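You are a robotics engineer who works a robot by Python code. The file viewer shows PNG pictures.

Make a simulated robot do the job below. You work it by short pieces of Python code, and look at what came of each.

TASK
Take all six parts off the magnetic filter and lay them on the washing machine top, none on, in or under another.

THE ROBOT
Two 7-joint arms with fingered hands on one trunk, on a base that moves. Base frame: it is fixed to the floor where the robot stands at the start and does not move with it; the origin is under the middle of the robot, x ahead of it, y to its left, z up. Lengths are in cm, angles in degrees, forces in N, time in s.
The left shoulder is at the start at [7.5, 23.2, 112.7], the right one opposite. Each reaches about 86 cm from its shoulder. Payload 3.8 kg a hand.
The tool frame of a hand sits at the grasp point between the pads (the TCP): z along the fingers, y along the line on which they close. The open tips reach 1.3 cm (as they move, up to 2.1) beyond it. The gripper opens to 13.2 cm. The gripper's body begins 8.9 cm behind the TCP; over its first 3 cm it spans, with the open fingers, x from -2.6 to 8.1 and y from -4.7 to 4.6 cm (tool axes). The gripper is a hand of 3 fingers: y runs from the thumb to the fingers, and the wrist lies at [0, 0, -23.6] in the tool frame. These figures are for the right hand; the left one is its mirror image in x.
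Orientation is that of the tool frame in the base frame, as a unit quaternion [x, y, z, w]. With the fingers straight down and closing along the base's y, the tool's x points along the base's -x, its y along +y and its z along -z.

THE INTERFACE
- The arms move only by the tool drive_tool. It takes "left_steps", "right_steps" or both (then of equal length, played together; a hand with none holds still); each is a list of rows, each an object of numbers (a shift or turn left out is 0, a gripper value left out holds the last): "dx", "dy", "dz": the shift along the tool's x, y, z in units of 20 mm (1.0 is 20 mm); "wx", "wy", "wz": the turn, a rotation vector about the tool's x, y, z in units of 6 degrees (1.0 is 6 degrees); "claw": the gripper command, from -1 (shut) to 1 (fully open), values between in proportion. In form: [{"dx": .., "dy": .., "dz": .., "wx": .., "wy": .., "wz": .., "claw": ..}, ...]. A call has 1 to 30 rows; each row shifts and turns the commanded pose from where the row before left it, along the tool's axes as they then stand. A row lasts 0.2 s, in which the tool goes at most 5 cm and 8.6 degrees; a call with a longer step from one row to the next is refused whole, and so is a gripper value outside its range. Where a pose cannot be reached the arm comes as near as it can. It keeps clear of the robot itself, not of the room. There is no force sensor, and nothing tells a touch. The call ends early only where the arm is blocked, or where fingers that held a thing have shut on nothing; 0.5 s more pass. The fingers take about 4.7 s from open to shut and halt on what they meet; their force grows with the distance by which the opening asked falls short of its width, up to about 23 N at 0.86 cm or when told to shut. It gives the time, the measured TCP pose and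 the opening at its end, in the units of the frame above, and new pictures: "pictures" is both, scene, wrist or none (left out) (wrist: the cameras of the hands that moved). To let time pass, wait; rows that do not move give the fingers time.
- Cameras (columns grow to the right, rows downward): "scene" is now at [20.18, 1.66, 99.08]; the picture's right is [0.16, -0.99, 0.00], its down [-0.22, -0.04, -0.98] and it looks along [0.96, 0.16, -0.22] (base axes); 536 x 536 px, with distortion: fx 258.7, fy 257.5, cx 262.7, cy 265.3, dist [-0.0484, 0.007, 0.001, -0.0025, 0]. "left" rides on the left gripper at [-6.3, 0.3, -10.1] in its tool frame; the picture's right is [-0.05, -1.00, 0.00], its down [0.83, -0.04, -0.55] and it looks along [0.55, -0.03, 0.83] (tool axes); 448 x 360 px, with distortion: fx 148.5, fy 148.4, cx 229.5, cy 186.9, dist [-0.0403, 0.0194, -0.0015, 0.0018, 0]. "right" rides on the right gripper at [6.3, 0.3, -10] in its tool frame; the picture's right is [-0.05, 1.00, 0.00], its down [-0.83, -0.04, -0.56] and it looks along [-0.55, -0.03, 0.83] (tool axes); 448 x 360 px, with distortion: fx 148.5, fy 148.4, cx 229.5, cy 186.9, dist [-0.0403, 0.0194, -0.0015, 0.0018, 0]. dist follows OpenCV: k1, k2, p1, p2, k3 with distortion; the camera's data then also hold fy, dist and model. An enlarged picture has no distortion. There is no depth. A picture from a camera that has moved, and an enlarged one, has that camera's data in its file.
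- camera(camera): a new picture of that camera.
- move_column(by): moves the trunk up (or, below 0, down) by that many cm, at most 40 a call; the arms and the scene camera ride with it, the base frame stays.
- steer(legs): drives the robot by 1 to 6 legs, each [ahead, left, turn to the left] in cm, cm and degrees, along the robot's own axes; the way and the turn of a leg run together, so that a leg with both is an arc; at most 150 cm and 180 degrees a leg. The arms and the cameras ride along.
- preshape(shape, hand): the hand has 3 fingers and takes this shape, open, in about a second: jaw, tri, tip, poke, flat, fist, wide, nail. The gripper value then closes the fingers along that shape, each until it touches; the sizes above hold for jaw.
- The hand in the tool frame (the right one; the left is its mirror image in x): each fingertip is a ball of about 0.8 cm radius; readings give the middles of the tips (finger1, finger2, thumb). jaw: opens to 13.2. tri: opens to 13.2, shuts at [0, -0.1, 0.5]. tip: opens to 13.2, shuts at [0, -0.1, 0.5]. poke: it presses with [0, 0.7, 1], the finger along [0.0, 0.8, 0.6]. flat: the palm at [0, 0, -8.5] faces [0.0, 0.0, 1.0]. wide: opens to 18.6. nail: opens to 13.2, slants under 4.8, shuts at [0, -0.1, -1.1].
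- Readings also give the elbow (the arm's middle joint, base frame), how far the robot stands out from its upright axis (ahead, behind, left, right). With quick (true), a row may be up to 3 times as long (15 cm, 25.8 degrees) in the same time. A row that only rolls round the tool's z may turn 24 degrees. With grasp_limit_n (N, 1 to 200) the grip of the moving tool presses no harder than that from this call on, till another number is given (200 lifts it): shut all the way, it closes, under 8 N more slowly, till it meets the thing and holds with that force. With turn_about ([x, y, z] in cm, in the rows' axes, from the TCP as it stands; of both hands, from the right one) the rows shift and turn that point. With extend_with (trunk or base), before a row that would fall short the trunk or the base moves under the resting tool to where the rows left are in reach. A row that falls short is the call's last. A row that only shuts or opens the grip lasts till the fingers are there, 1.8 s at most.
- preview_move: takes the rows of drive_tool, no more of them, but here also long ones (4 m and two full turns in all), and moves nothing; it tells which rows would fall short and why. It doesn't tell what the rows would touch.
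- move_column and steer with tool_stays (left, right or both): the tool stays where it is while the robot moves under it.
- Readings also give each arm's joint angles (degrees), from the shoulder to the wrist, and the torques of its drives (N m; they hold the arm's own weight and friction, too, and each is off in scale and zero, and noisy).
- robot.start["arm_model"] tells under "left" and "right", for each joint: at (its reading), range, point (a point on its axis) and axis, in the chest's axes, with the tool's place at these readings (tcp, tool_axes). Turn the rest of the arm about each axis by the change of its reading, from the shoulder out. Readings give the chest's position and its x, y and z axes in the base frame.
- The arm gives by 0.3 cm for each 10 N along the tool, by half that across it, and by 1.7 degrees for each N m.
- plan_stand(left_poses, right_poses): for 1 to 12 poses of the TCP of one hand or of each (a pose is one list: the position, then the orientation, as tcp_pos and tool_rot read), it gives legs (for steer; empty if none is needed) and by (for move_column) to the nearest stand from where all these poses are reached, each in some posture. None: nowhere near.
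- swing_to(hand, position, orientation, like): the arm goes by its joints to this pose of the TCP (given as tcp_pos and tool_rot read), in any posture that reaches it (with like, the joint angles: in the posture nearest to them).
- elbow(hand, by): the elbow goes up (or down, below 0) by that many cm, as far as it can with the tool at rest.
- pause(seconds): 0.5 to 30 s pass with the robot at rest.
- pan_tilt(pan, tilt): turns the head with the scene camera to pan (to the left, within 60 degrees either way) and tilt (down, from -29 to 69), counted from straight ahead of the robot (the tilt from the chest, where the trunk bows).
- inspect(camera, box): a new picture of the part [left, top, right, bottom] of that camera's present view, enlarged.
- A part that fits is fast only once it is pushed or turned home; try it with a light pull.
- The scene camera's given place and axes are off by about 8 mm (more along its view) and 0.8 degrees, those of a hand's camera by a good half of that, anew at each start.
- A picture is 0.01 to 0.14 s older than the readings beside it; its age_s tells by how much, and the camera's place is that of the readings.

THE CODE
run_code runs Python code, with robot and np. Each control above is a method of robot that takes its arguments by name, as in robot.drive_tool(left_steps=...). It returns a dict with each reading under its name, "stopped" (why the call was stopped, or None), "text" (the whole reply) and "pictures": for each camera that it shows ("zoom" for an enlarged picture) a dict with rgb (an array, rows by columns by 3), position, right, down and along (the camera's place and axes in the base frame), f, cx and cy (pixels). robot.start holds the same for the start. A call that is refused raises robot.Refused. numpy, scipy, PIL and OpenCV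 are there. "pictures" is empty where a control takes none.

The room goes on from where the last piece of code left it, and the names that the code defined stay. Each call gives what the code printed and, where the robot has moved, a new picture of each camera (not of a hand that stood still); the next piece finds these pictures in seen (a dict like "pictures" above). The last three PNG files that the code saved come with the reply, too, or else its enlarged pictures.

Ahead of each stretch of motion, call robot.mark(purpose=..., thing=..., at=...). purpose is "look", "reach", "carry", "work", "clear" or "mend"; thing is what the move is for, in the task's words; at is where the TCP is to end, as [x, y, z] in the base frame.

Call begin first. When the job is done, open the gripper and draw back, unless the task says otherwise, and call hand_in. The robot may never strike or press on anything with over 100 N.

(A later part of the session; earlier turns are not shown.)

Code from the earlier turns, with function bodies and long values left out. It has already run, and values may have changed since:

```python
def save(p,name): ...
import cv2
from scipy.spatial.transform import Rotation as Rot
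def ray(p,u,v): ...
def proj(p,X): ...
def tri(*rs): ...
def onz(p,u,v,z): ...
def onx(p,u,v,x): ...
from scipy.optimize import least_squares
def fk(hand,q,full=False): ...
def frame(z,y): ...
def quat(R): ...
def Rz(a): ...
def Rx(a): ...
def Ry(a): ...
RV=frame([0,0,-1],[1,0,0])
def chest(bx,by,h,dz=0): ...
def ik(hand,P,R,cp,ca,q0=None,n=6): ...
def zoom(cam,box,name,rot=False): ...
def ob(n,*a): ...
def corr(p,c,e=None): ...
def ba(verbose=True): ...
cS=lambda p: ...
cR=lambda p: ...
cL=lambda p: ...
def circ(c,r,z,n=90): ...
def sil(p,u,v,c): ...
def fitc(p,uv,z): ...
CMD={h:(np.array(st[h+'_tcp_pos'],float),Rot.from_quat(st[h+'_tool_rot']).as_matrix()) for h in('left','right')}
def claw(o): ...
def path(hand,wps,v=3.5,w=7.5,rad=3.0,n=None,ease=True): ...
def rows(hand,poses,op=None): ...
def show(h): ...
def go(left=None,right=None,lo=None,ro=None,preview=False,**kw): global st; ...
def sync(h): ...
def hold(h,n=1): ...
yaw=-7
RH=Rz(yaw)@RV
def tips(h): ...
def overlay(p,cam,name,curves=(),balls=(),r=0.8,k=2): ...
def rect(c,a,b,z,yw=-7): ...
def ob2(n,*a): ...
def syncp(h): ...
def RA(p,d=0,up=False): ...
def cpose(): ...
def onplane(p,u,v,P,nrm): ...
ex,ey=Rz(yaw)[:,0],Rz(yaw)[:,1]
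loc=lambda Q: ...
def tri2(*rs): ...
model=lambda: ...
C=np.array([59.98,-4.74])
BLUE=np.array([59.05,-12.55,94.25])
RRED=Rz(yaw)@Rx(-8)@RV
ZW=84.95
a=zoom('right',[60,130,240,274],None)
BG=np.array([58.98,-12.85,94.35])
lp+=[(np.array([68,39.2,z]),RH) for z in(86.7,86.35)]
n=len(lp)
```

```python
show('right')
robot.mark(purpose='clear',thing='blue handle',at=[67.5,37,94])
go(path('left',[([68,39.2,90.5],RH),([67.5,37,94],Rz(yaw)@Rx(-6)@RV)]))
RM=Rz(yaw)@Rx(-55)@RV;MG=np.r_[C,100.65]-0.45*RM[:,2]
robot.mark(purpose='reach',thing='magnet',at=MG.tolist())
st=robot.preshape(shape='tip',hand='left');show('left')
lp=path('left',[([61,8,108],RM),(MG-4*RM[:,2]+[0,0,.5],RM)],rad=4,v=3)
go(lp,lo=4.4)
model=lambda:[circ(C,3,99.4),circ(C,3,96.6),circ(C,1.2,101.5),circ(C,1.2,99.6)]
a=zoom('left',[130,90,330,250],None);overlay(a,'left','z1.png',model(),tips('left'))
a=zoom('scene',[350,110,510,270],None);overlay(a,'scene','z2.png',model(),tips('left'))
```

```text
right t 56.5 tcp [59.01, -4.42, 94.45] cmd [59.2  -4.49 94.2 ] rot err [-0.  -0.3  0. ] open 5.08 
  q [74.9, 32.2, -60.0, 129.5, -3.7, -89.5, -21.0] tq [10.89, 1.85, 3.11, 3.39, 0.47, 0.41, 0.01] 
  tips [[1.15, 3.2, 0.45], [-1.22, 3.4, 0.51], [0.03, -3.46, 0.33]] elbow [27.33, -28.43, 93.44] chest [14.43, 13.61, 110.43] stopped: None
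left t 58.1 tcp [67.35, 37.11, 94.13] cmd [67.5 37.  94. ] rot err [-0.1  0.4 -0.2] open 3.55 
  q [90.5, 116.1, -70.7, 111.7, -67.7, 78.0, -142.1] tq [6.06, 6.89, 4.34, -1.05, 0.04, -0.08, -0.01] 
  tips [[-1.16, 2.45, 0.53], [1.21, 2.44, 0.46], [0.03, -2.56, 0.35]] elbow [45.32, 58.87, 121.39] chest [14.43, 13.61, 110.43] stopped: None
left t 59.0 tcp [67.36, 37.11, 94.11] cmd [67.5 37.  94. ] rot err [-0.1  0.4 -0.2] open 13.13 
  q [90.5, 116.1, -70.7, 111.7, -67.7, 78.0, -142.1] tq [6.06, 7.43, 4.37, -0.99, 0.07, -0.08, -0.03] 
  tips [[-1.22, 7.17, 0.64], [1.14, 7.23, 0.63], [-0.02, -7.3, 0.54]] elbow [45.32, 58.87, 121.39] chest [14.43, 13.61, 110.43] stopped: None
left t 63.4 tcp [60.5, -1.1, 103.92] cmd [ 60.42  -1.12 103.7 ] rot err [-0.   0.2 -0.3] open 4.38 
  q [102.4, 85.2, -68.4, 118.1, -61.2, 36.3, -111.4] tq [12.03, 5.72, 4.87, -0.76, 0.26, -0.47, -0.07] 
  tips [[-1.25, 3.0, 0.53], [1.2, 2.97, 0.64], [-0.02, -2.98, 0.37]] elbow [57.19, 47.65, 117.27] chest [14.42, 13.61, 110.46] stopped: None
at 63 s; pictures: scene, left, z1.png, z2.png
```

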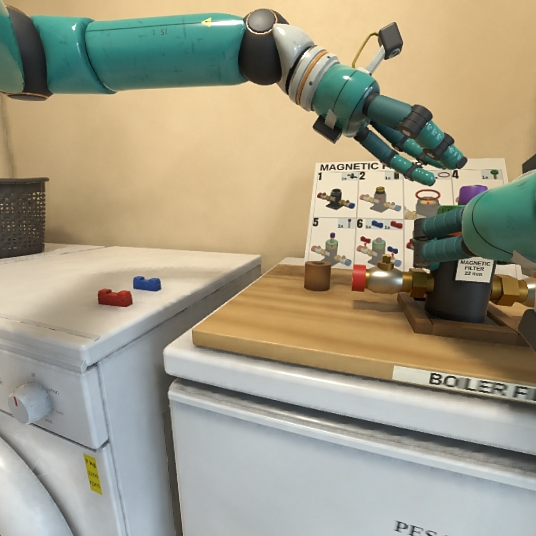

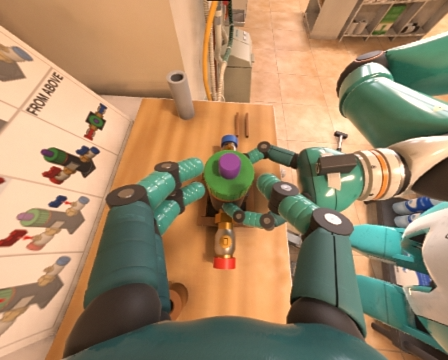

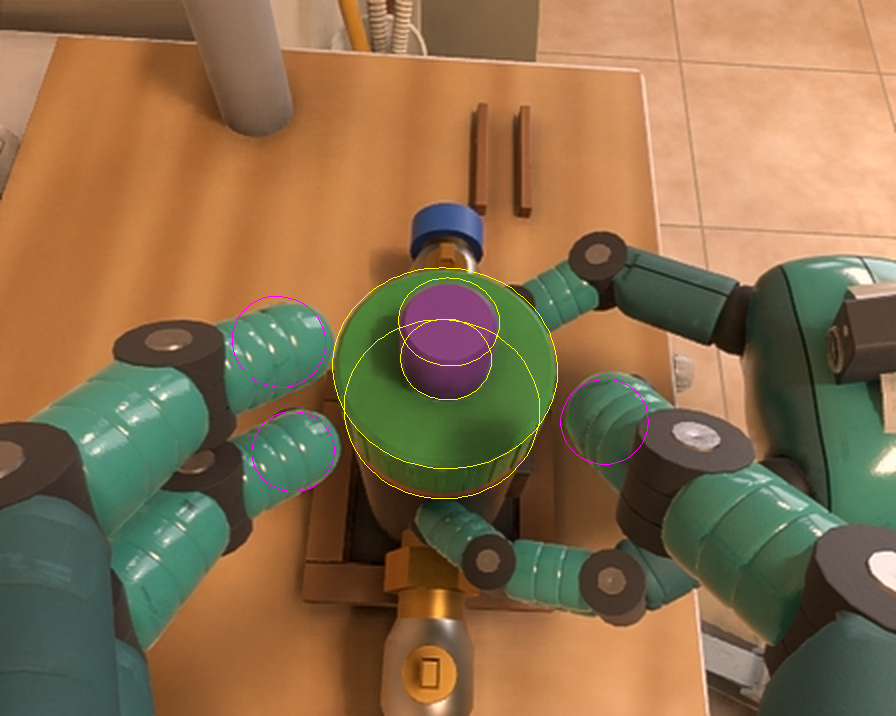

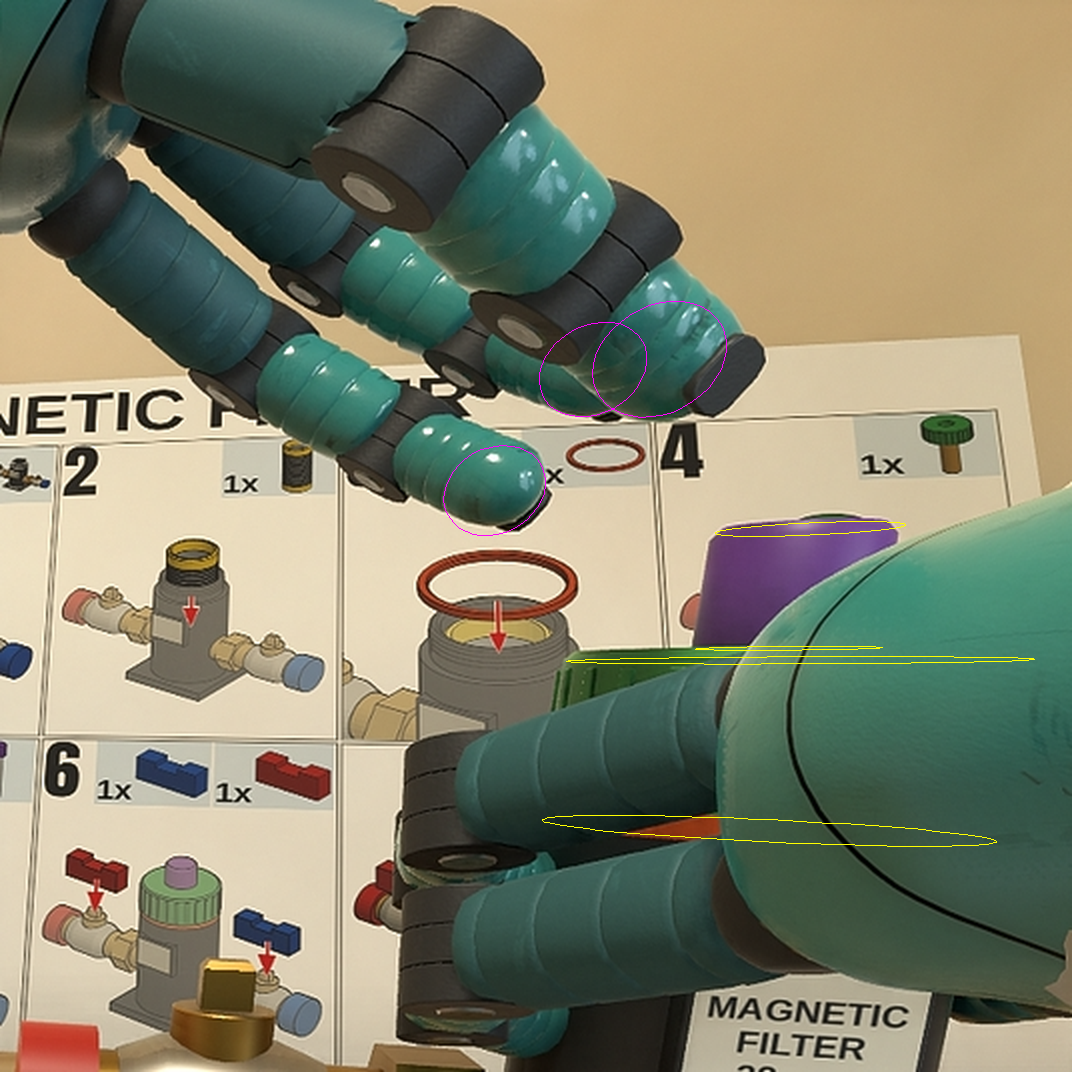

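```python
RM=Rz(yaw)@Rx(-27)@RV;C=np.array([59.97,-4.72]);C3=np.r_[C,0]
MG=np.r_[C,100.97]-0.52*RM[:,2]
syncp('left')
lp=path('left',[(MG+[0,0.6,1.5],RM),(MG,RM)],v=1.2,w=7,rad=1);n=len(lp)
go(lp+[lp[-1]],lo={0:3.4,n:0},grasp_limit_n=15)
print([loc(t) for t in tips('left')])
a=zoom('left',[160,110,300,222],'z1.png');a=zoom('scene',[410,130,520,240],'z2.png')
```

```text
left t 67.2 tcp [60.01, -4.44, 101.45] cmd [ 60.    -4.49 101.43] rot err [-0.2 -0.4 -0.1] open 1.76 
  q [120.5, 65.9, -78.1, 104.8, -71.6, 64.3, -94.1] tq [13.85, 3.24, 4.06, -0.22, 0.58, -0.09, 0.02] 
  tips [[-1.17, 1.27, 0.42], [1.17, 1.55, 0.5], [-0.04, -1.84, 0.34]] elbow [60.21, 36.4, 121.09] chest [14.42, 13.61, 110.45] stopped: None
[array([  1.27,  -0.95, 101.62]), array([  1.56,   1.09, 100.48]), array([-1.8300e+00,  9.0000e-02,  1.0115e+02])]
at 67 s; pictures: scene, left, z1.png, z2.png
```

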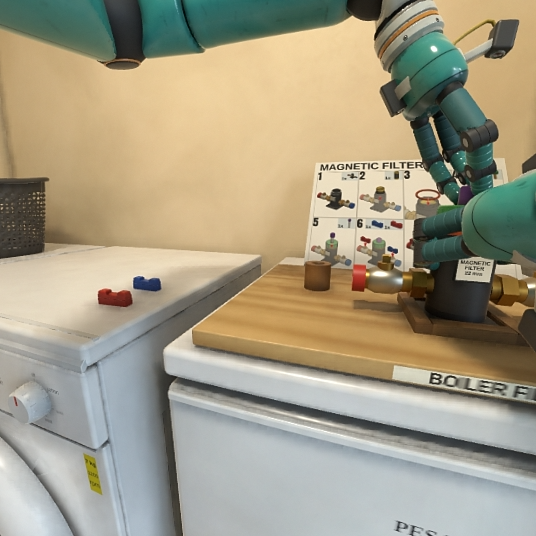

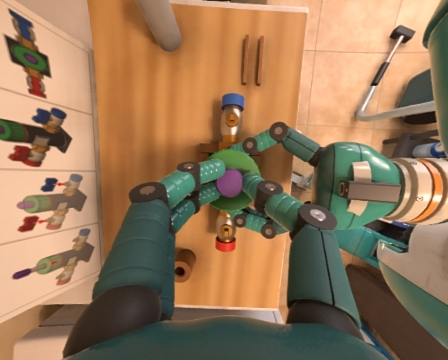

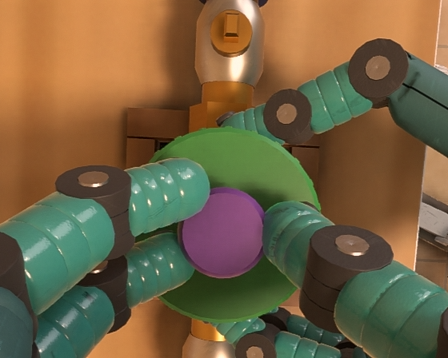

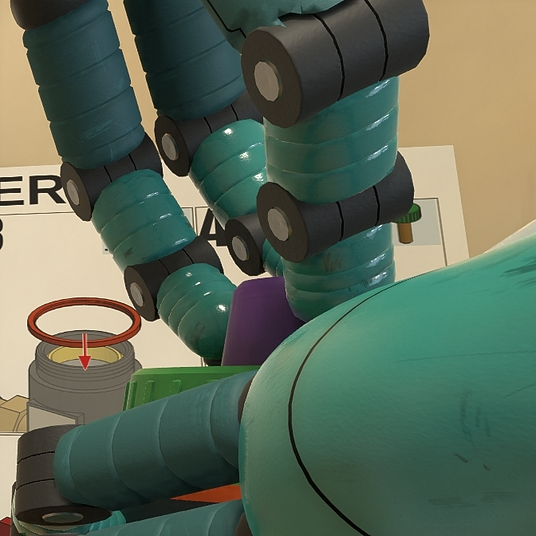

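```python
robot.mark(purpose='work',thing='magnet',at=(MG+[0,0,11]).tolist())
go(path('left',[(MG+[0,0,5],RM)],v=1.2))
print([loc(t) for t in tips('left')])
a=zoom('left',[160,110,300,222],'z1.png');a=zoom('scene',[410,110,530,230],'z2.png')
```

```text
left t 68.9 tcp [59.97, -4.51, 106.44] cmd [ 60.    -4.49 106.43] rot err [ 0.1  0.1 -0.1] open 1.59 
  q [125.9, 65.8, -77.0, 100.7, -66.1, 69.7, -95.7] tq [16.53, 2.72, 5.06, -1.17, 0.43, -0.33, 0.04] 
  tips [[-1.19, 1.23, 0.41], [1.17, 1.55, 0.5], [-0.07, -1.83, 0.41]] elbow [59.37, 35.63, 122.94] chest [14.38, 13.57, 110.42] stopped: None
[array([  1.2 ,  -1.04, 106.61]), array([  1.52,   1.02, 105.46]), array([-1.8600e+00, -4.0000e-02,  1.0611e+02])]
at 69 s; pictures: scene, left, z1.png, z2.png
```

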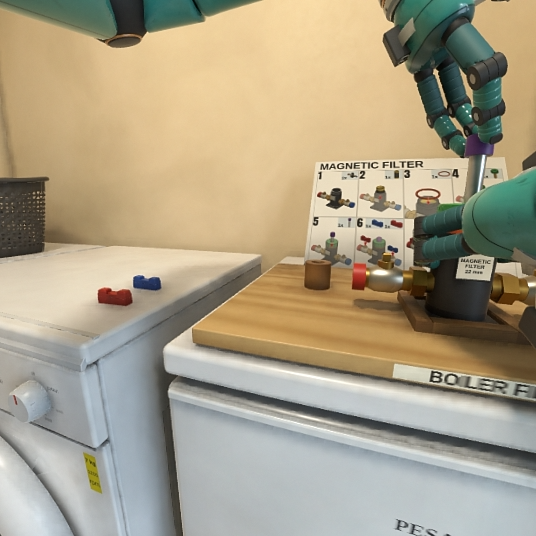

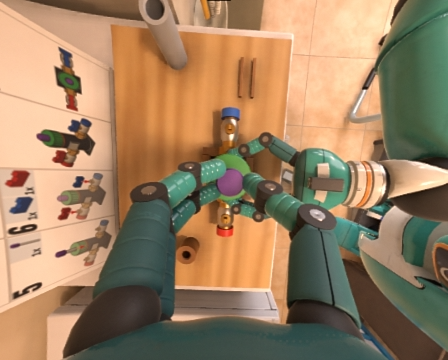

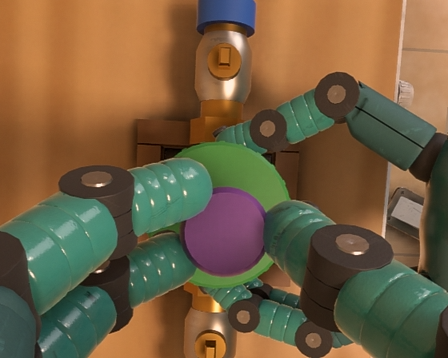

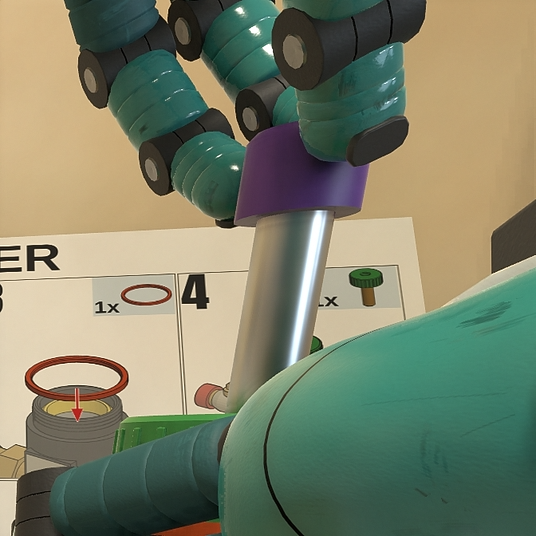

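```python
go(path('left',[(MG+[0,0,10.5],RM)],v=1.5))
print([loc(t) for t in tips('left')])
a=zoom('left',[160,110,300,222],'z1.png');M1=zoom('scene',[400,70,536,220],'z2.png');M2=zoom('right',[170,230,310,342],'z3.png')
```

```text
left t 70.6 tcp [60.02, -4.4, 111.85] cmd [ 60.    -4.49 111.93] rot err [ 0.2  0.3 -0.2] open 1.6 
  q [130.1, 64.5, -73.9, 94.6, -62.4, 76.8, -96.9] tq [16.66, 2.92, 4.73, -1.53, 0.05, -0.34, -0.05] 
  tips [[-1.19, 1.23, 0.41], [1.17, 1.55, 0.5], [-0.07, -1.83, 0.41]] elbow [58.79, 34.57, 124.98] chest [14.37, 13.58, 110.42] stopped: None
[array([  1.24,  -0.93, 112.01]), array([  1.56,   1.14, 110.87]), array([-1.8200e+00,  8.0000e-02,  1.1153e+02])]
at 71 s; pictures: scene, left, z1.png, z2.png, z3.png
```

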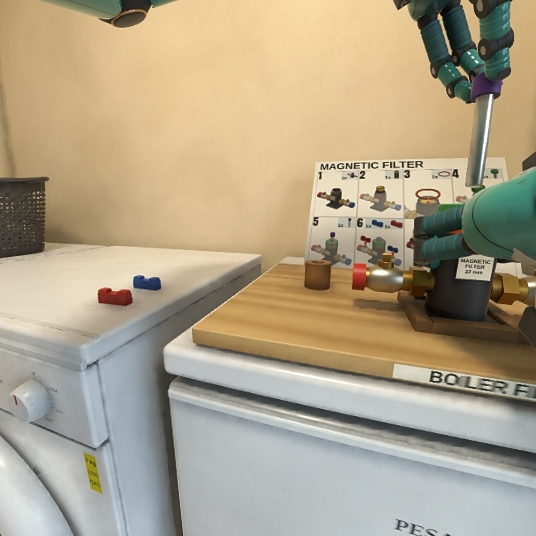

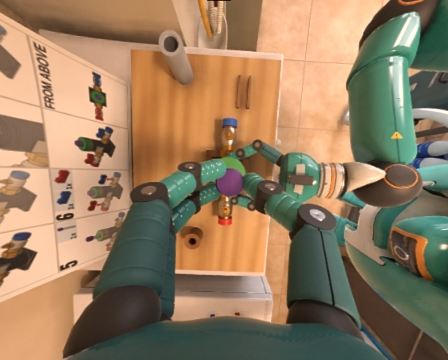

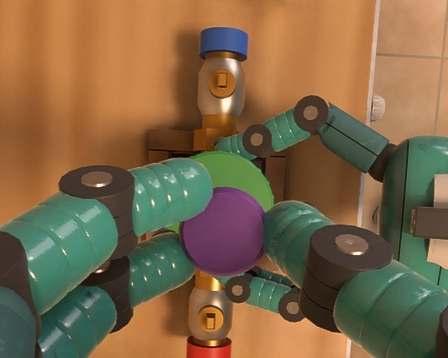

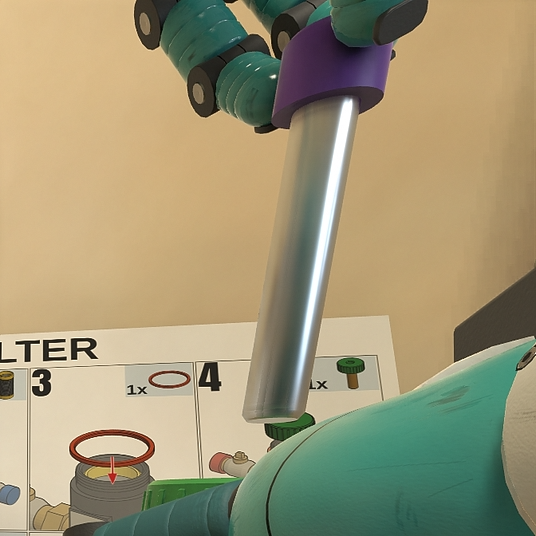

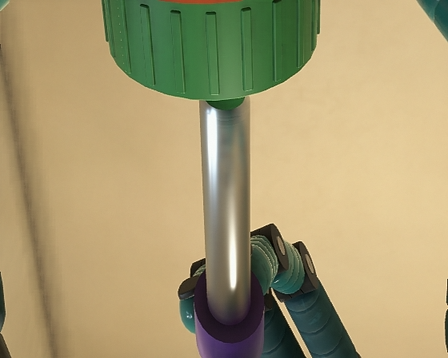

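```python
print(sil(cS(M1),243,412,C),sil(cS(M1),305,412,C),sil(cS(M1),273,120,C),sil(cS(M1),382,97,C))
tcp=np.array(st['left_tcp_pos']);tipw=np.r_[C,sil(cS(M1),274,418,C)[1]];tipT=RM.T@(tipw-tcp);print(tipw,tipT)
def lay(tipxy,yw,th,clear,tipT,r,al):
    R=Rz(yw)@Rx(th)@RV;a=np.radians(th+al)
    return np.r_[tipxy,ZW+clear+r*np.sin(a)]-R@tipT,R
cp,ca=cpose()
for yw in(-7,-25,-45):
    P,R=lay([83,51],yw,53,0,tipT,.75,27);print(yw,P.round(1),ik('left',P,R,cp,ca,q0=[90,100,-80,90,-100,80,-140],n=1))
P0_,R0_=lay([83,51],-20,-10,3,tipT,.75,27)
lp=path('left',[([61,5,113.5],RM),(P0_,R0_)]+[lay([83,51],-20,th,c,tipT,.75,27) for th,c in[(5,1.8),(20,1.5),(35,1.3),(53,0)]],v=3.2,w=6,rad=4)
go(lp,preview=True)
```

```text
(0.82, 101.64) (-0.67, 101.55) (1.29, 109.94) (-1.06, 109.93)
[ 59.97  -4.72 101.41] [ 4.45123467 -0.01062912  9.44906858]
-7 [81.8 40.8 87.8] (np.float64(0.0), 16, [113, 71, -115, 78, -105, 99, -130])
-25 [78.7 41.7 87.8] (np.float64(0.0), 18, [112, 84, -111, 103, -120, 97, -130])
-45 [75.8 43.8 87.8] (np.float64(0.0), 20, [91, 100, -92, 124, -138, 93, -140])
Traceback (most recent call last):
  File "code43", line 11, in <module>
    go(lp,preview=True)
    ~~^^^^^^^^^^^^^^^^^
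  File "code15", line 40, in go
    if preview: print(n,robot.preview_move(**a)['text']);return
                        ~~~~~~~~~~~~~~~~~~^^^^^
Refused: the rows must be a list of 1 to 30 entries
at 71 s; pictures: none, as the robot has not moved
```

```python
TM=[84,52];YM=-15
robot.mark(purpose='carry',thing='magnet',at=lay(TM,YM,53,0,tipT,.75,27)[0].tolist())
lp=path('left',[([61,5,113.5],RM)]+[lay(TM,YM,th,c,tipT,.75,27) for th,c in[(-12,3.5),(5,2),(20,1.5),(35,1.3)]],v=3.2,w=6,rad=4)
go(lp,preview=True)
go(lp)
M3=zoom('scene',[70,190,210,330],'z1.png');M4=zoom('left',[160,110,300,222],'z2.png')
```

```text
30 left hand would fall short: row 19, 20, 21 (row 19: joint 6, 7 at its end (1 is at the shoulder); short by 1.7 cm and 1.0 degrees; another posture of the arm reaches the last pose; with extend_with the robot looks for a place from which the rows are in reach)
left fingertips at the last pose, as now bent (base frame): [[82.6, 42.2, 91.0], [83.4, 44.0, 92.3], [80.0, 43.9, 91.7]]
left t 76.3 tcp [80.07, 43.05, 100.9] cmd [81.66 43.24 92.1 ] rot err [-47.5  12.    1.1] open 1.59 
  q [64.7, 86.3, -7.8, 60.7, -91.1, 115.2, -172.3] tq [11.13, 16.69, 3.51, 1.4, 0.36, -0.05, -0.03] 
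  tips [[-1.19, 1.23, 0.41], [1.17, 1.55, 0.5], [-0.07, -1.83, 0.41]] elbow [54.62, 52.73, 111.33] chest [14.39, 13.65, 110.46] stopped: None
at 76 s; pictures: scene, left, z1.png, z2.png
```

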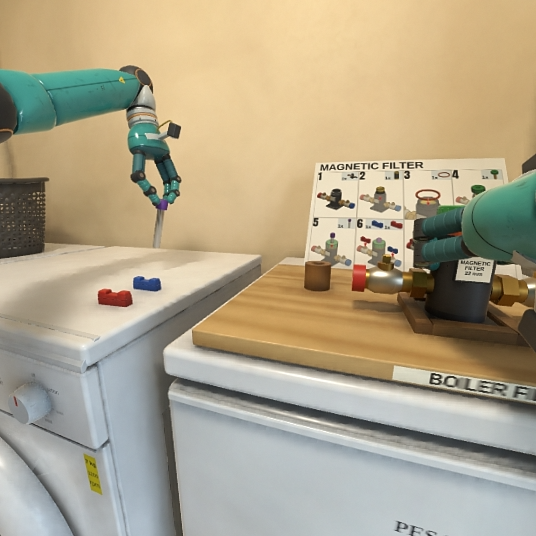

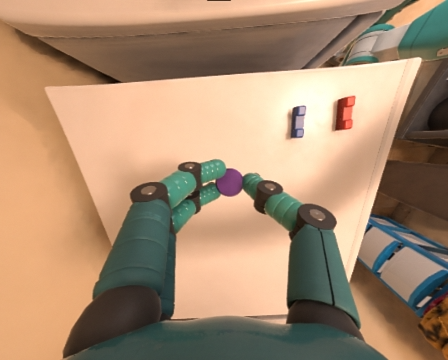

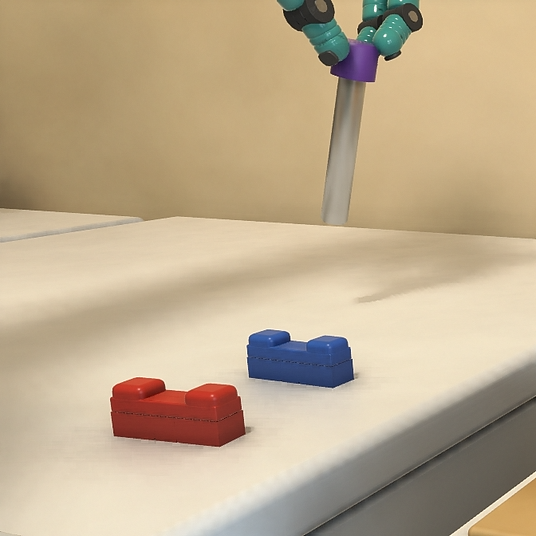

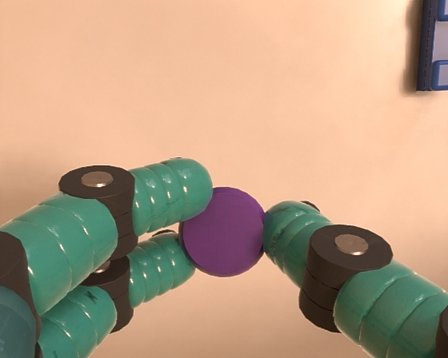

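```python
print(st['text'][-500:])
st=robot.elbow(hand='left',by=17);sync('left');show('left')
def ok(left=None,right=None):
    a={}
    n=max(len(x) for x in(left,right) if x)
    if left:a['left_steps']=rows('left',left+[left[-1]]*(n-len(left)))
    if right:a['right_steps']=rows('right',right+[right[-1]]*(n-len(right)))
    t=robot.preview_move(**a)['text']
    if 'every row is in reach' not in t: print(n,t);return False
    return True
TM=[82,51]
lp=path('left',[lay(TM,YM,th,c,tipT,.75,27) for th,c in[(5,3),(20,1.6),(35,1.3),(53,0)]],v=3.2,w=6,rad=4)
print(ok(lp))
```

```text
angles: [74.9, 32.2, -60.1, 129.5, -3.7, -89.5, -21.0]
right_joint torques: [11.02, 1.96, 3.09, 3.06, 0.47, 0.39, 0.06]
right_elbow: [27.22, -28.68, 93.53]
left joints allow a turn about the tool's z of: [0.0, -340.0]
trunk travel left (down, up): [-40.4, 7.7]
robot x, y, heading: [11.36, 14.98, -27.4]
stands out: [54.3, 28.0, 66.9, 38.4]
chest position: [14.39, 13.65, 110.46]
chest axes: [[0.8149, -0.425, -0.394], [0.4625, 0.8866, 0.0001], [0.3493, -0.1823, 0.9191]]
head pan, tilt: [38.1, 12.0]
left t 77.2 tcp [80.07, 43.0, 100.93] cmd [ 80.07  43.   100.93] rot err [0. 0. 0.] open 1.6 
  q [67.1, 90.2, -16.9, 61.0, -84.3, 111.1, -172.4] tq [9.84, 15.03, 4.12, 0.77, 0.31, -0.06, -0.03] 
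  tips [[-1.19, 1.23, 0.41], [1.17, 1.55, 0.5], [-0.07, -1.83, 0.41]] elbow [54.12, 53.38, 112.98] chest [14.38, 13.53, 110.47] stopped: None
True
at 77 s; pictures: scene
```

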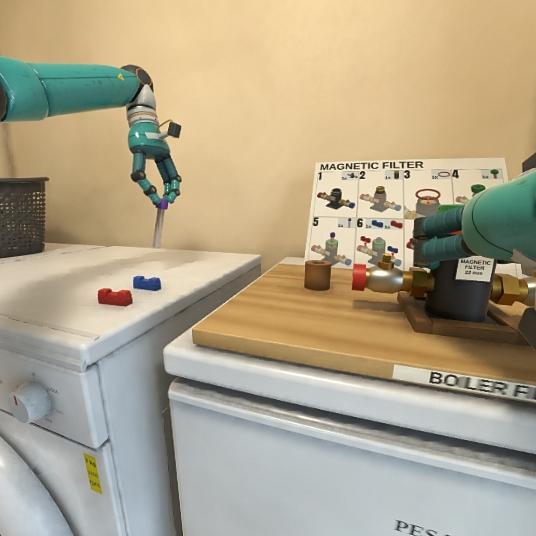

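```python
lp=path('left',[lay(TM,YM,th,c,tipT,.75,27) for th,c in[(5,3),(20,1.8),(35,1.5),(53,0.7)]],v=3.2,w=6,rad=4)
if ok(lp): go(lp)
M3=zoom('scene',[80,220,220,320],'z1.png');M4=zoom('left',[160,110,300,222],'z2.png');print(tips('left'))
```

```text
left t 81.1 tcp [79.33, 41.21, 88.38] cmd [79.36 41.12 88.52] rot err [-0.   0.1  0.1] open 1.61 
  q [86.7, 79.5, -74.6, 93.4, -125.2, 113.2, -135.7] tq [13.53, 10.23, 4.17, 0.02, -0.75, 0.4, -0.01] 
  tips [[-1.19, 1.23, 0.41], [1.17, 1.55, 0.5], [-0.07, -1.83, 0.41]] elbow [58.2, 46.8, 111.01] chest [14.36, 13.53, 110.52] stopped: None
[[80.41618696 40.51652462 87.1815052 ]
 [81.11313394 41.87704367 89.00998896]
 [77.63487471 41.95718505 88.0797255 ]]
at 81 s; pictures: scene, left, z1.png, z2.png
```

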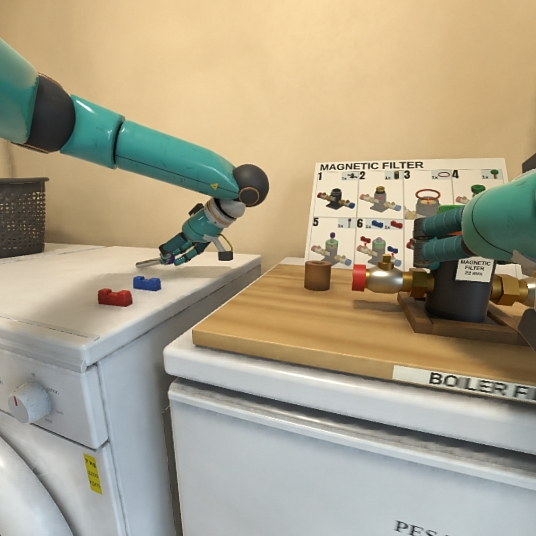

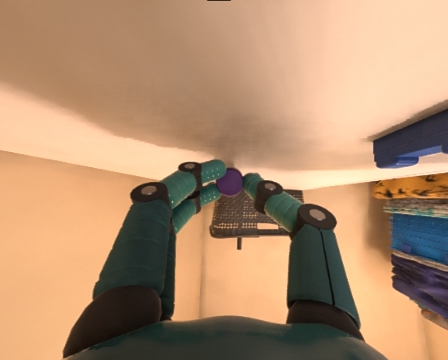

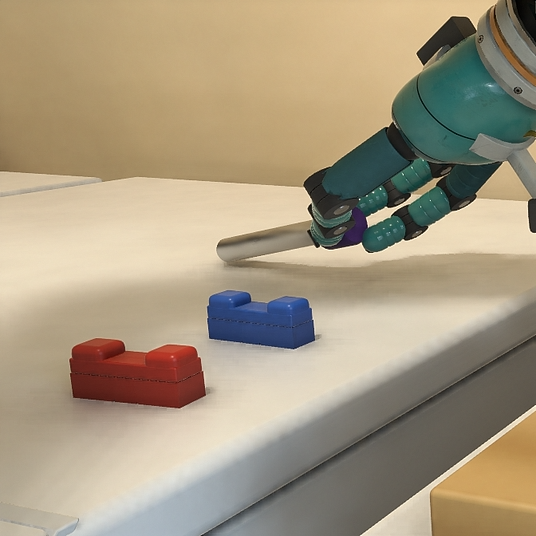

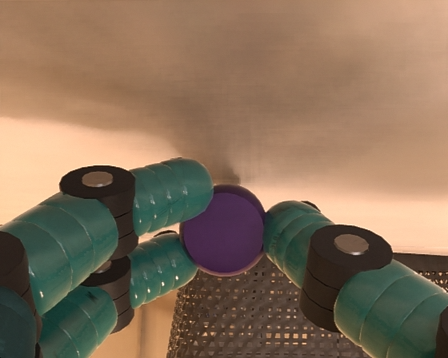

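```python
RL=Rz(YM)@Rx(57)@RV;PL=CMD['left'][0]+[0,-.1,-1.35]
lp=path('left',[(PL,RL)],v=.5,ease=False);n=len(lp)
if ok(lp): go(lp+[lp[-1]]*3,lo={n:2.0,n+1:2.5,n+2:3.3},grasp_limit_n=7)
M3=zoom('scene',[110,230,200,300],'z1.png');M4=zoom('left',[160,110,300,222],'z2.png');print(tips('left'))
```

```text
left t 83.1 tcp [79.3, 41.08, 87.26] cmd [79.36 41.02 87.17] rot err [-0.5 -0.1  0. ] open 3.21 
  q [90.2, 77.2, -83.0, 92.0, -125.6, 112.2, -132.0] tq [14.07, 8.97, 3.95, -0.19, -0.5, 0.34, -0.03] 
  tips [[-1.13, 2.43, 0.52], [1.17, 2.43, 0.47], [-0.02, -2.53, 0.4]] elbow [59.33, 45.75, 110.84] chest [14.36, 13.53, 110.5] stopped: None
[[81.60357128 40.26798078 86.04082644]
 [81.91251914 41.45410327 87.98766097]
 [76.94050112 42.0457317  87.01215462]]
at 83 s; pictures: scene, left, z1.png, z2.png
```

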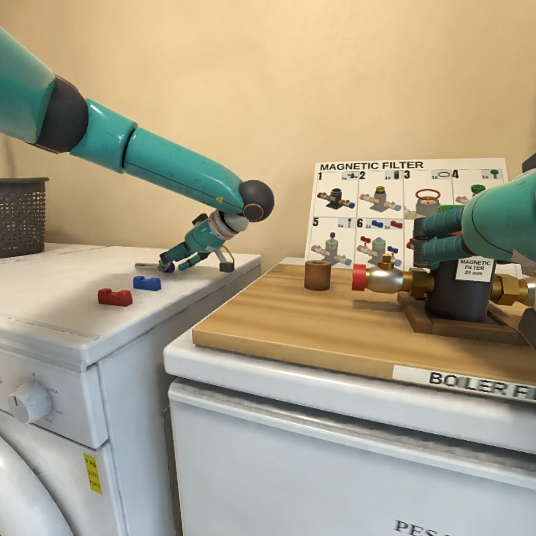

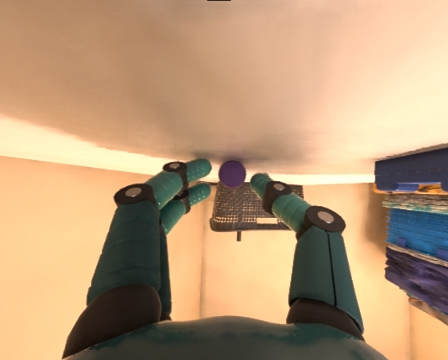

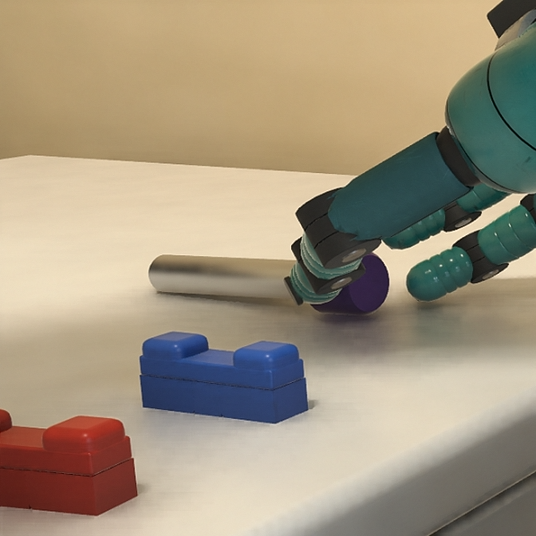

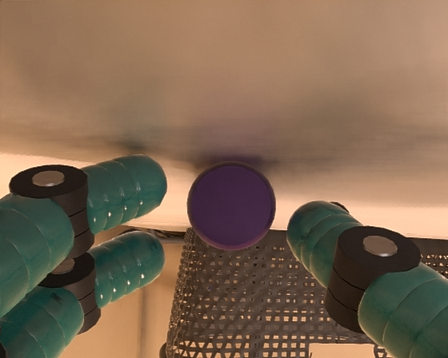

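```python
RLID=Rz(yaw)@Rx(-30)@RV;LG=np.r_[C,98.4]-0.52*RLID[:,2]
robot.mark(purpose='reach',thing='green lid',at=LG.tolist())
lp=path('left',[(PL+[-.6,-2.2,4.5],Rz(YM)@Rx(52)@RV),([70,24,101],Rz(-10)@Rx(10)@RV),(LG+[.6,3,7],RLID),(LG+[0,.5,3.2],RLID)],rad=4,v=3.5,w=7.5)
if ok(lp): go(lp,lo={3:7.2},grasp_limit_n=200)
model=lambda:[circ(C,3,99.4),circ(C,3,96.6)]
a=zoom('left',[130,90,400,306],None);overlay(a,'left','z1.png',model(),tips('left'))
a=zoom('scene',[376,100,536,260],None);overlay(a,'scene','z2.png',model(),tips('left'))
```

```text
left t 87.3 tcp [59.99, -3.8, 102.31] cmd [ 60.    -3.96 102.05] rot err [-0.   0.3 -0.2] open 7.18 
  q [112.0, 67.2, -66.6, 106.5, -74.3, 67.7, -93.6] tq [15.14, 4.38, 4.73, -0.74, -0.08, -0.41, -0.03] 
  tips [[-1.24, 4.48, 0.57], [1.18, 4.36, 0.46], [0.0, -4.48, 0.38]] elbow [60.85, 37.47, 118.16] chest [14.36, 13.53, 110.52] stopped: None
at 87 s; pictures: scene, left, z1.png, z2.png
```

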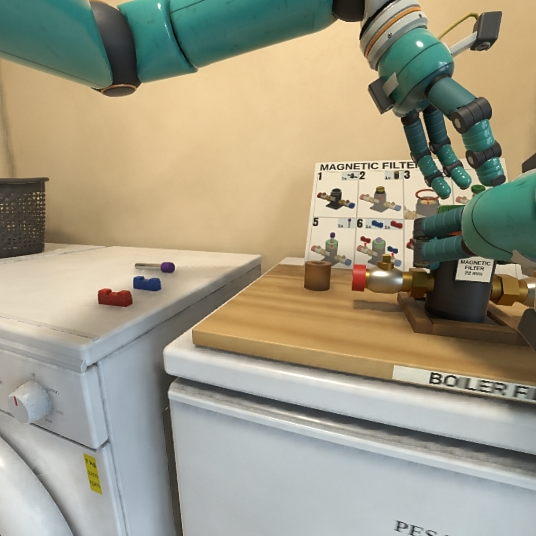

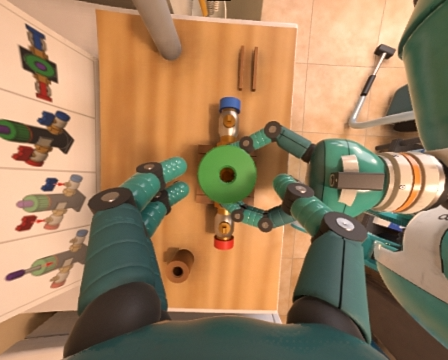

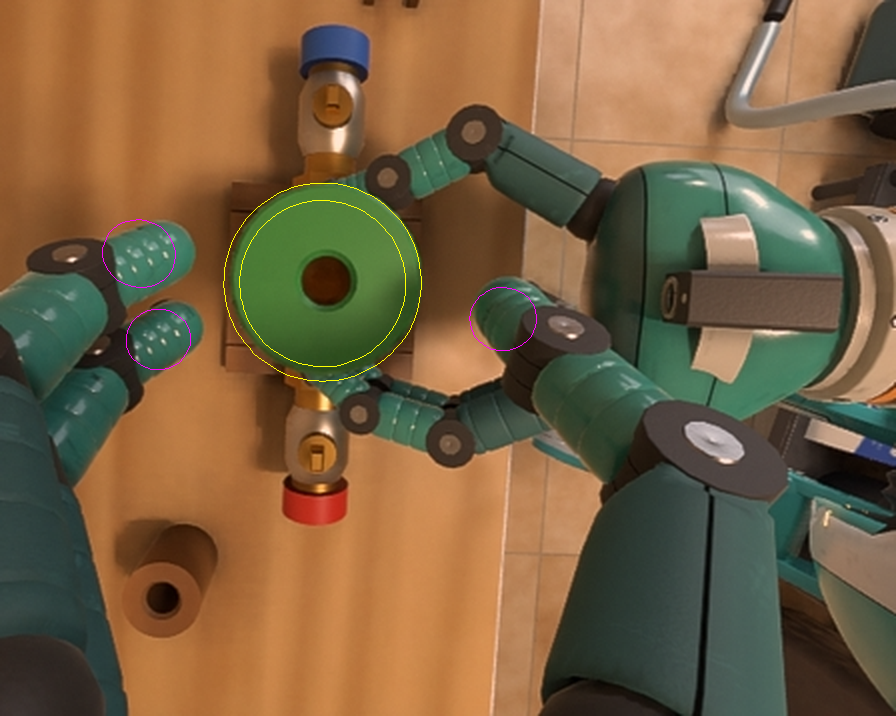

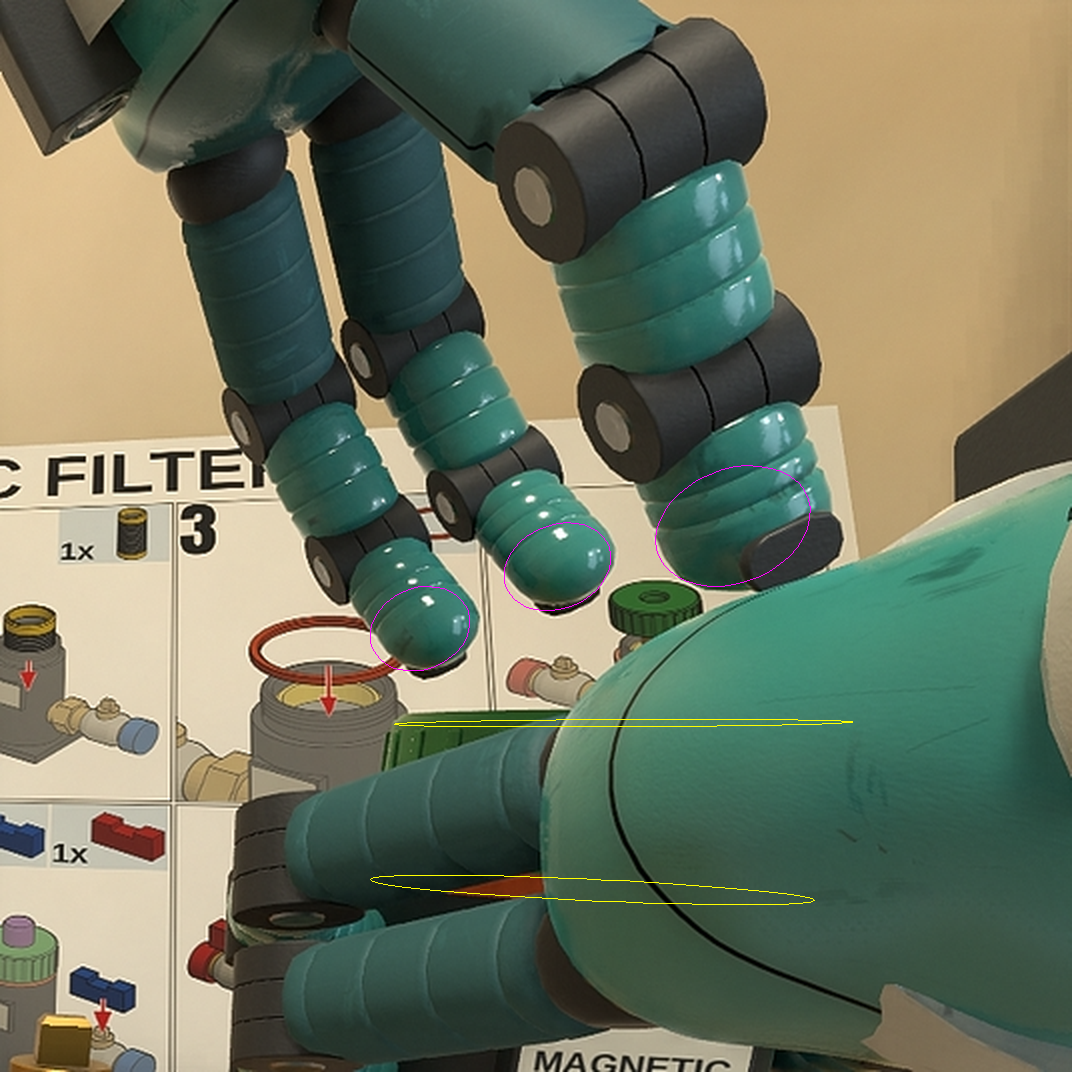

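```python
C=np.array([59.9,-4.72]);C3=np.r_[C,0];LG=np.r_[C,98.35]-0.52*RLID[:,2]-0.05*ex
syncp('left')
lp=path('left',[(LG,RLID)],v=1.5);n=len(lp)
go(lp+[lp[-1]],lo={0:6.8,n:0})
print([loc(t) for t in tips('left')])
zoom('right',[180,180,300,276],'z1.png')
robot.mark(purpose='work',thing='green lid',at=(LG+[0,0,10]).tolist())
go(path('left',[(LG+[0,0,.7],RLID)],v=.25,ease=False));show('right')
zoom('right',[180,180,300,276],'z2.png');zoom('left',[160,110,300,222],'z3.png');
```

```text
left t 89.9 tcp [59.87, -4.55, 98.67] cmd [59.88 -4.46 98.8 ] rot err [-0.   0.3 -0.2] open 5.17 
  q [110.5, 66.2, -69.9, 107.8, -77.5, 63.4, -92.7] tq [16.61, 4.76, 4.93, -0.31, 0.07, -0.24, -0.04] 
  tips [[-1.17, 3.59, 0.58], [1.21, 3.58, 0.56], [-0.02, -3.26, 0.48]] elbow [60.83, 36.96, 116.66] chest [14.38, 13.6, 110.3] stopped: None
[array([ 3.54, -1.15, 98.74]), array([ 3.53,  0.92, 97.56]), array([-3.310e+00, -8.000e-02,  9.828e+01])]
left t 90.7 tcp [59.8, -4.42, 98.86] cmd [59.88 -4.46 99.5 ] rot err [ 0.3  0.3 -0.1] open 5.17 
  q [110.7, 66.1, -69.8, 107.6, -77.3, 64.0, -92.6] tq [21.12, 6.02, 7.71, -0.88, 0.47, -0.81, -0.11] 
  tips [[-1.17, 3.59, 0.58], [1.21, 3.58, 0.56], [-0.02, -3.26, 0.48]] elbow [61.18, 36.95, 116.82] chest [14.42, 13.58, 110.29] stopped: None
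right t 90.7 tcp [59.0, -4.38, 94.46] cmd [59.2  -4.49 94.2 ] rot err [-0.1 -0.3 -0.1] open 5.08 
  q [75.3, 32.2, -59.8, 129.8, -3.5, -90.0, -21.2] tq [10.83, 2.58, 3.24, 1.84, 0.39, -0.11, 0.08] 
  tips [[1.15, 3.2, 0.45], [-1.23, 3.43, 0.53], [0.03, -3.46, 0.33]] elbow [27.78, -28.59, 93.79] chest [14.42, 13.58, 110.29] stopped: None
at 91 s; pictures: scene, left, z1.png, z2.png, z3.png
```

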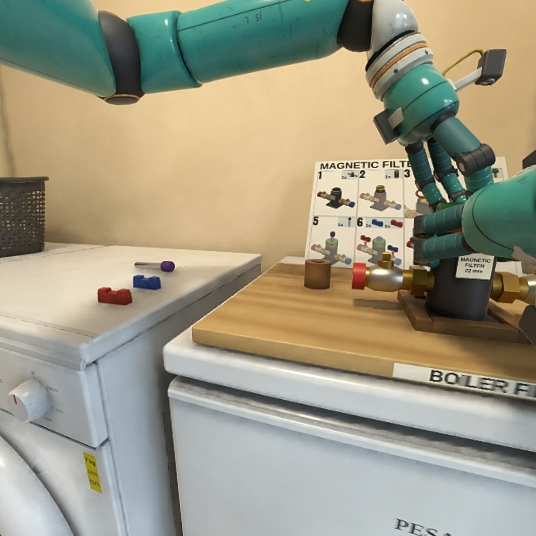

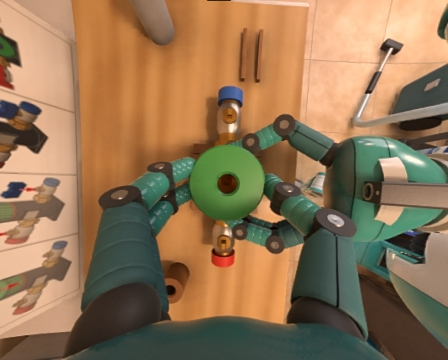

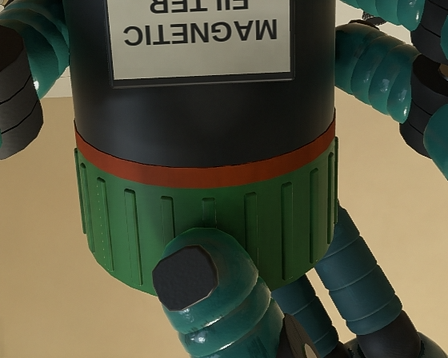

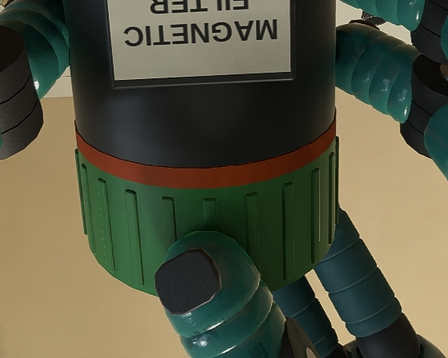

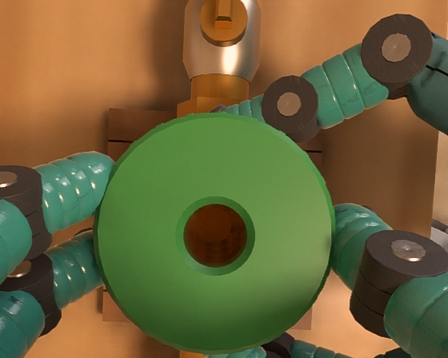

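```python
def about(P,R,a,dz=0):
    return C3+Rz(a)@(P-C3)+[0,0,dz],Rz(a)@R
lp=[(LG+[0,0,.25],RLID)]+[about(LG,RLID,a,.25) for a in (2,5,9,13,17,21,24,25)]
if ok(lp): go(lp);show('right')
zoom('right',[180,180,300,276],'z2.png');zoom('left',[140,90,320,234],'z3.png');
```

```text
left t 92.9 tcp [59.71, -4.68, 98.73] cmd [59.77 -4.49 99.05] rot err [-0.2  0.2  0. ] open 5.17 
  q [114.4, 65.5, -74.0, 116.3, -93.9, 64.3, -53.7] tq [19.0, 5.42, 6.46, -1.02, -0.5, -0.45, 0.03] 
  tips [[-1.17, 3.59, 0.58], [1.21, 3.58, 0.56], [-0.02, -3.26, 0.48]] elbow [60.68, 36.08, 118.72] chest [14.4, 13.76, 110.74] stopped: None
right t 92.9 tcp [58.98, -4.39, 94.44] cmd [59.2  -4.49 94.2 ] rot err [-0.1 -0.3  0.3] open 5.08 
  q [74.7, 32.2, -60.3, 129.4, -3.9, -89.4, -20.9] tq [10.9, 2.77, 3.23, 1.97, 0.68, 0.18, 0.05] 
  tips [[1.15, 3.2, 0.45], [-1.18, 3.23, 0.53], [0.03, -3.46, 0.33]] elbow [27.16, -28.59, 93.75] chest [14.4, 13.76, 110.74] stopped: None
at 93 s; pictures: scene, left, z2.png, z3.png
```

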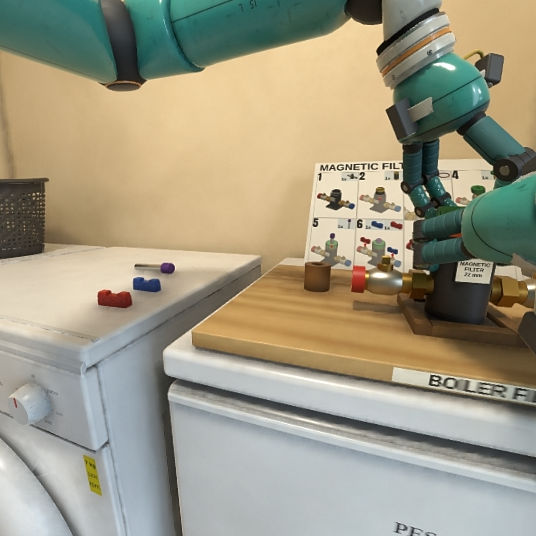

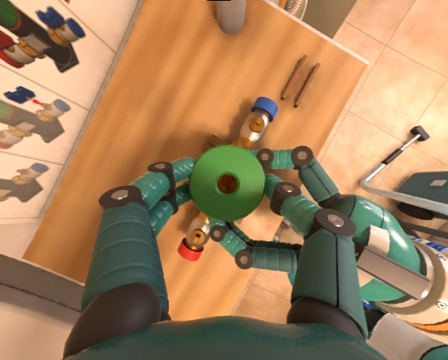

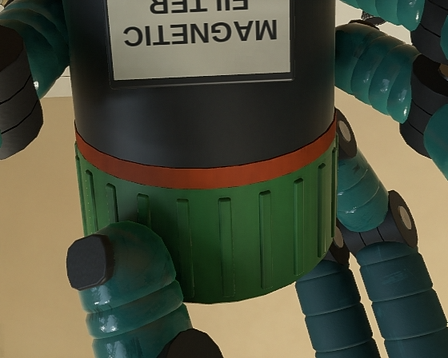

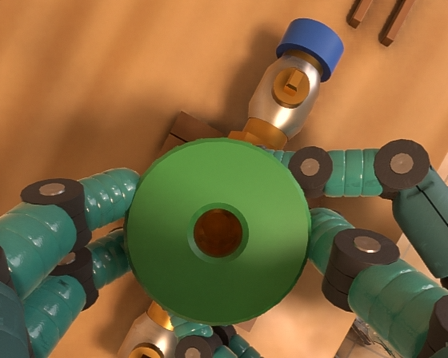

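```python
B1=zoom('left',[310,210,420,298],'z1.png');B2=zoom('scene',[436,140,536,240],'z2.png')
Rr=Rot.from_quat(st['right_tool_rot']).as_matrix();Pr=np.array(st['right_tcp_pos'])
for t in ([-5,0,-9.2],[-4.5,0,-9.8],[-3,0,-9.2],[-4.5,0,-13.5]):
    Q=Pr+Rr@np.array(t);print(t,loc(Q),proj(cL(B1),Q).round())
```

```text
[-5, 0, -9.2] [ -7.94   0.19 102.24] [[147. 166.]]
[-4.5, 0, -9.8] [ -8.67   0.18 101.97] [[173. 179.]]
[-3, 0, -9.2] [ -8.61   0.18 100.36] [[ 93. 131.]]
[-4.5, 0, -13.5] [-12.15   0.17 103.22] [[470. 339.]]
at 93 s; pictures: z1.png, z2.png
```

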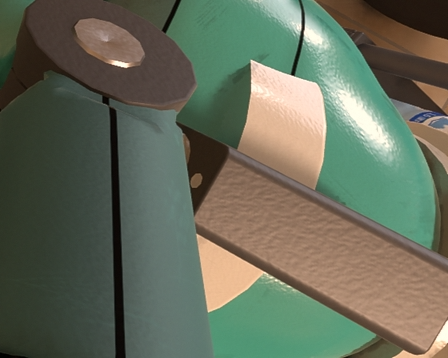

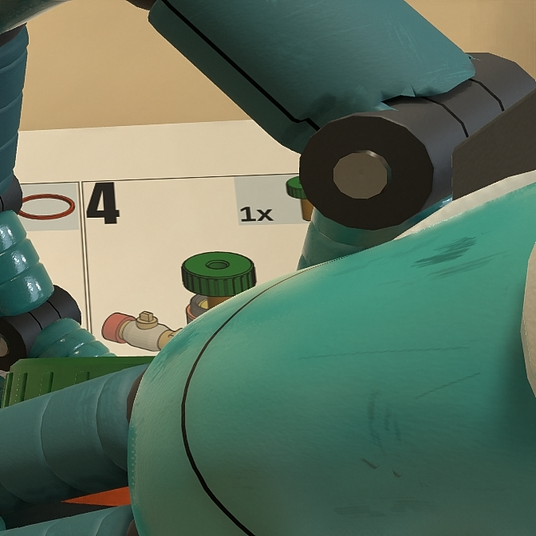

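```python
print(loc(tri(ray(cL(B1),195,222),ray(cS(B2),453,152))[0]))
def lidfit(z=99.4,box=[140,90,320,260]):
    a=zoom('left',box,None);im=np.asarray(a['rgb']).astype(int)
    hsv=cv2.cvtColor(im.astype('uint8'),cv2.COLOR_RGB2HSV)
    m=((hsv[...,0]>35)&(hsv[...,0]<62)&(hsv[...,1]>90)).astype('uint8')
    cs,_=cv2.findContours(m,cv2.RETR_EXTERNAL,cv2.CHAIN_APPROX_NONE);c=max(cs,key=cv2.contourArea)[::6,0]
    Q=np.array([onz(cL(a),u,v,z) for u,v in c])[:,:2]
    return least_squares(lambda x:np.linalg.norm(Q-x[:2],axis=1)-x[2],np.r_[Q.mean(0),3],loss='cauchy',f_scale=.04).x.round(2)
print(lidfit())
C=np.array([59.85,-4.76]);C3=np.r_[C,0];UG=np.r_[C,99.0]
ya=-68
lp=[(CMD['left'][0]-[0,0,.2],CMD['left'][1])]
go(lp+lp,lo={1:7.0})
lp=path('left',[(UG+[0,0,.4],Rz(-20)@Rx(-8)@RV),(UG,Rz(ya)@RV)],w=8.3,rad=.1)
if ok(lp): go(lp);print(lidfit())
```

```text
[ -8.89   0.61 102.32]
[59.96 -4.78  2.86]
left t 94.1 tcp [59.66, -4.41, 98.76] cmd [59.77 -4.49 98.85] rot err [-0.2  0.2  0. ] open 6.91 
  q [114.4, 65.7, -73.9, 116.6, -94.0, 64.3, -53.6] tq [14.94, 4.24, 4.63, -0.79, -0.29, -0.27, -0.07] 
  tips [[-1.22, 4.26, 0.5], [1.2, 4.3, 0.44], [0.04, -4.31, 0.4]] elbow [60.8, 36.52, 118.59] chest [14.37, 13.79, 110.73] stopped: None
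left t 97.2 tcp [59.83, -4.7, 98.85] cmd [59.85 -4.76 99.  ] rot err [0.1 0.2 0. ] open 6.91 
  q [120.2, 45.9, -73.8, 86.7, -77.4, 95.5, -152.3] tq [18.03, 4.71, 4.65, -0.73, 0.0, 0.01, -0.05] 
  tips [[-1.22, 4.26, 0.5], [1.2, 4.3, 0.44], [0.04, -4.31, 0.4]] elbow [59.81, 24.92, 119.01] chest [14.35, 13.62, 110.49] stopped: None
[59.7  -4.59  2.87]
at 97 s; pictures: scene, left, 166_zoom.png, 170_zoom.png
```

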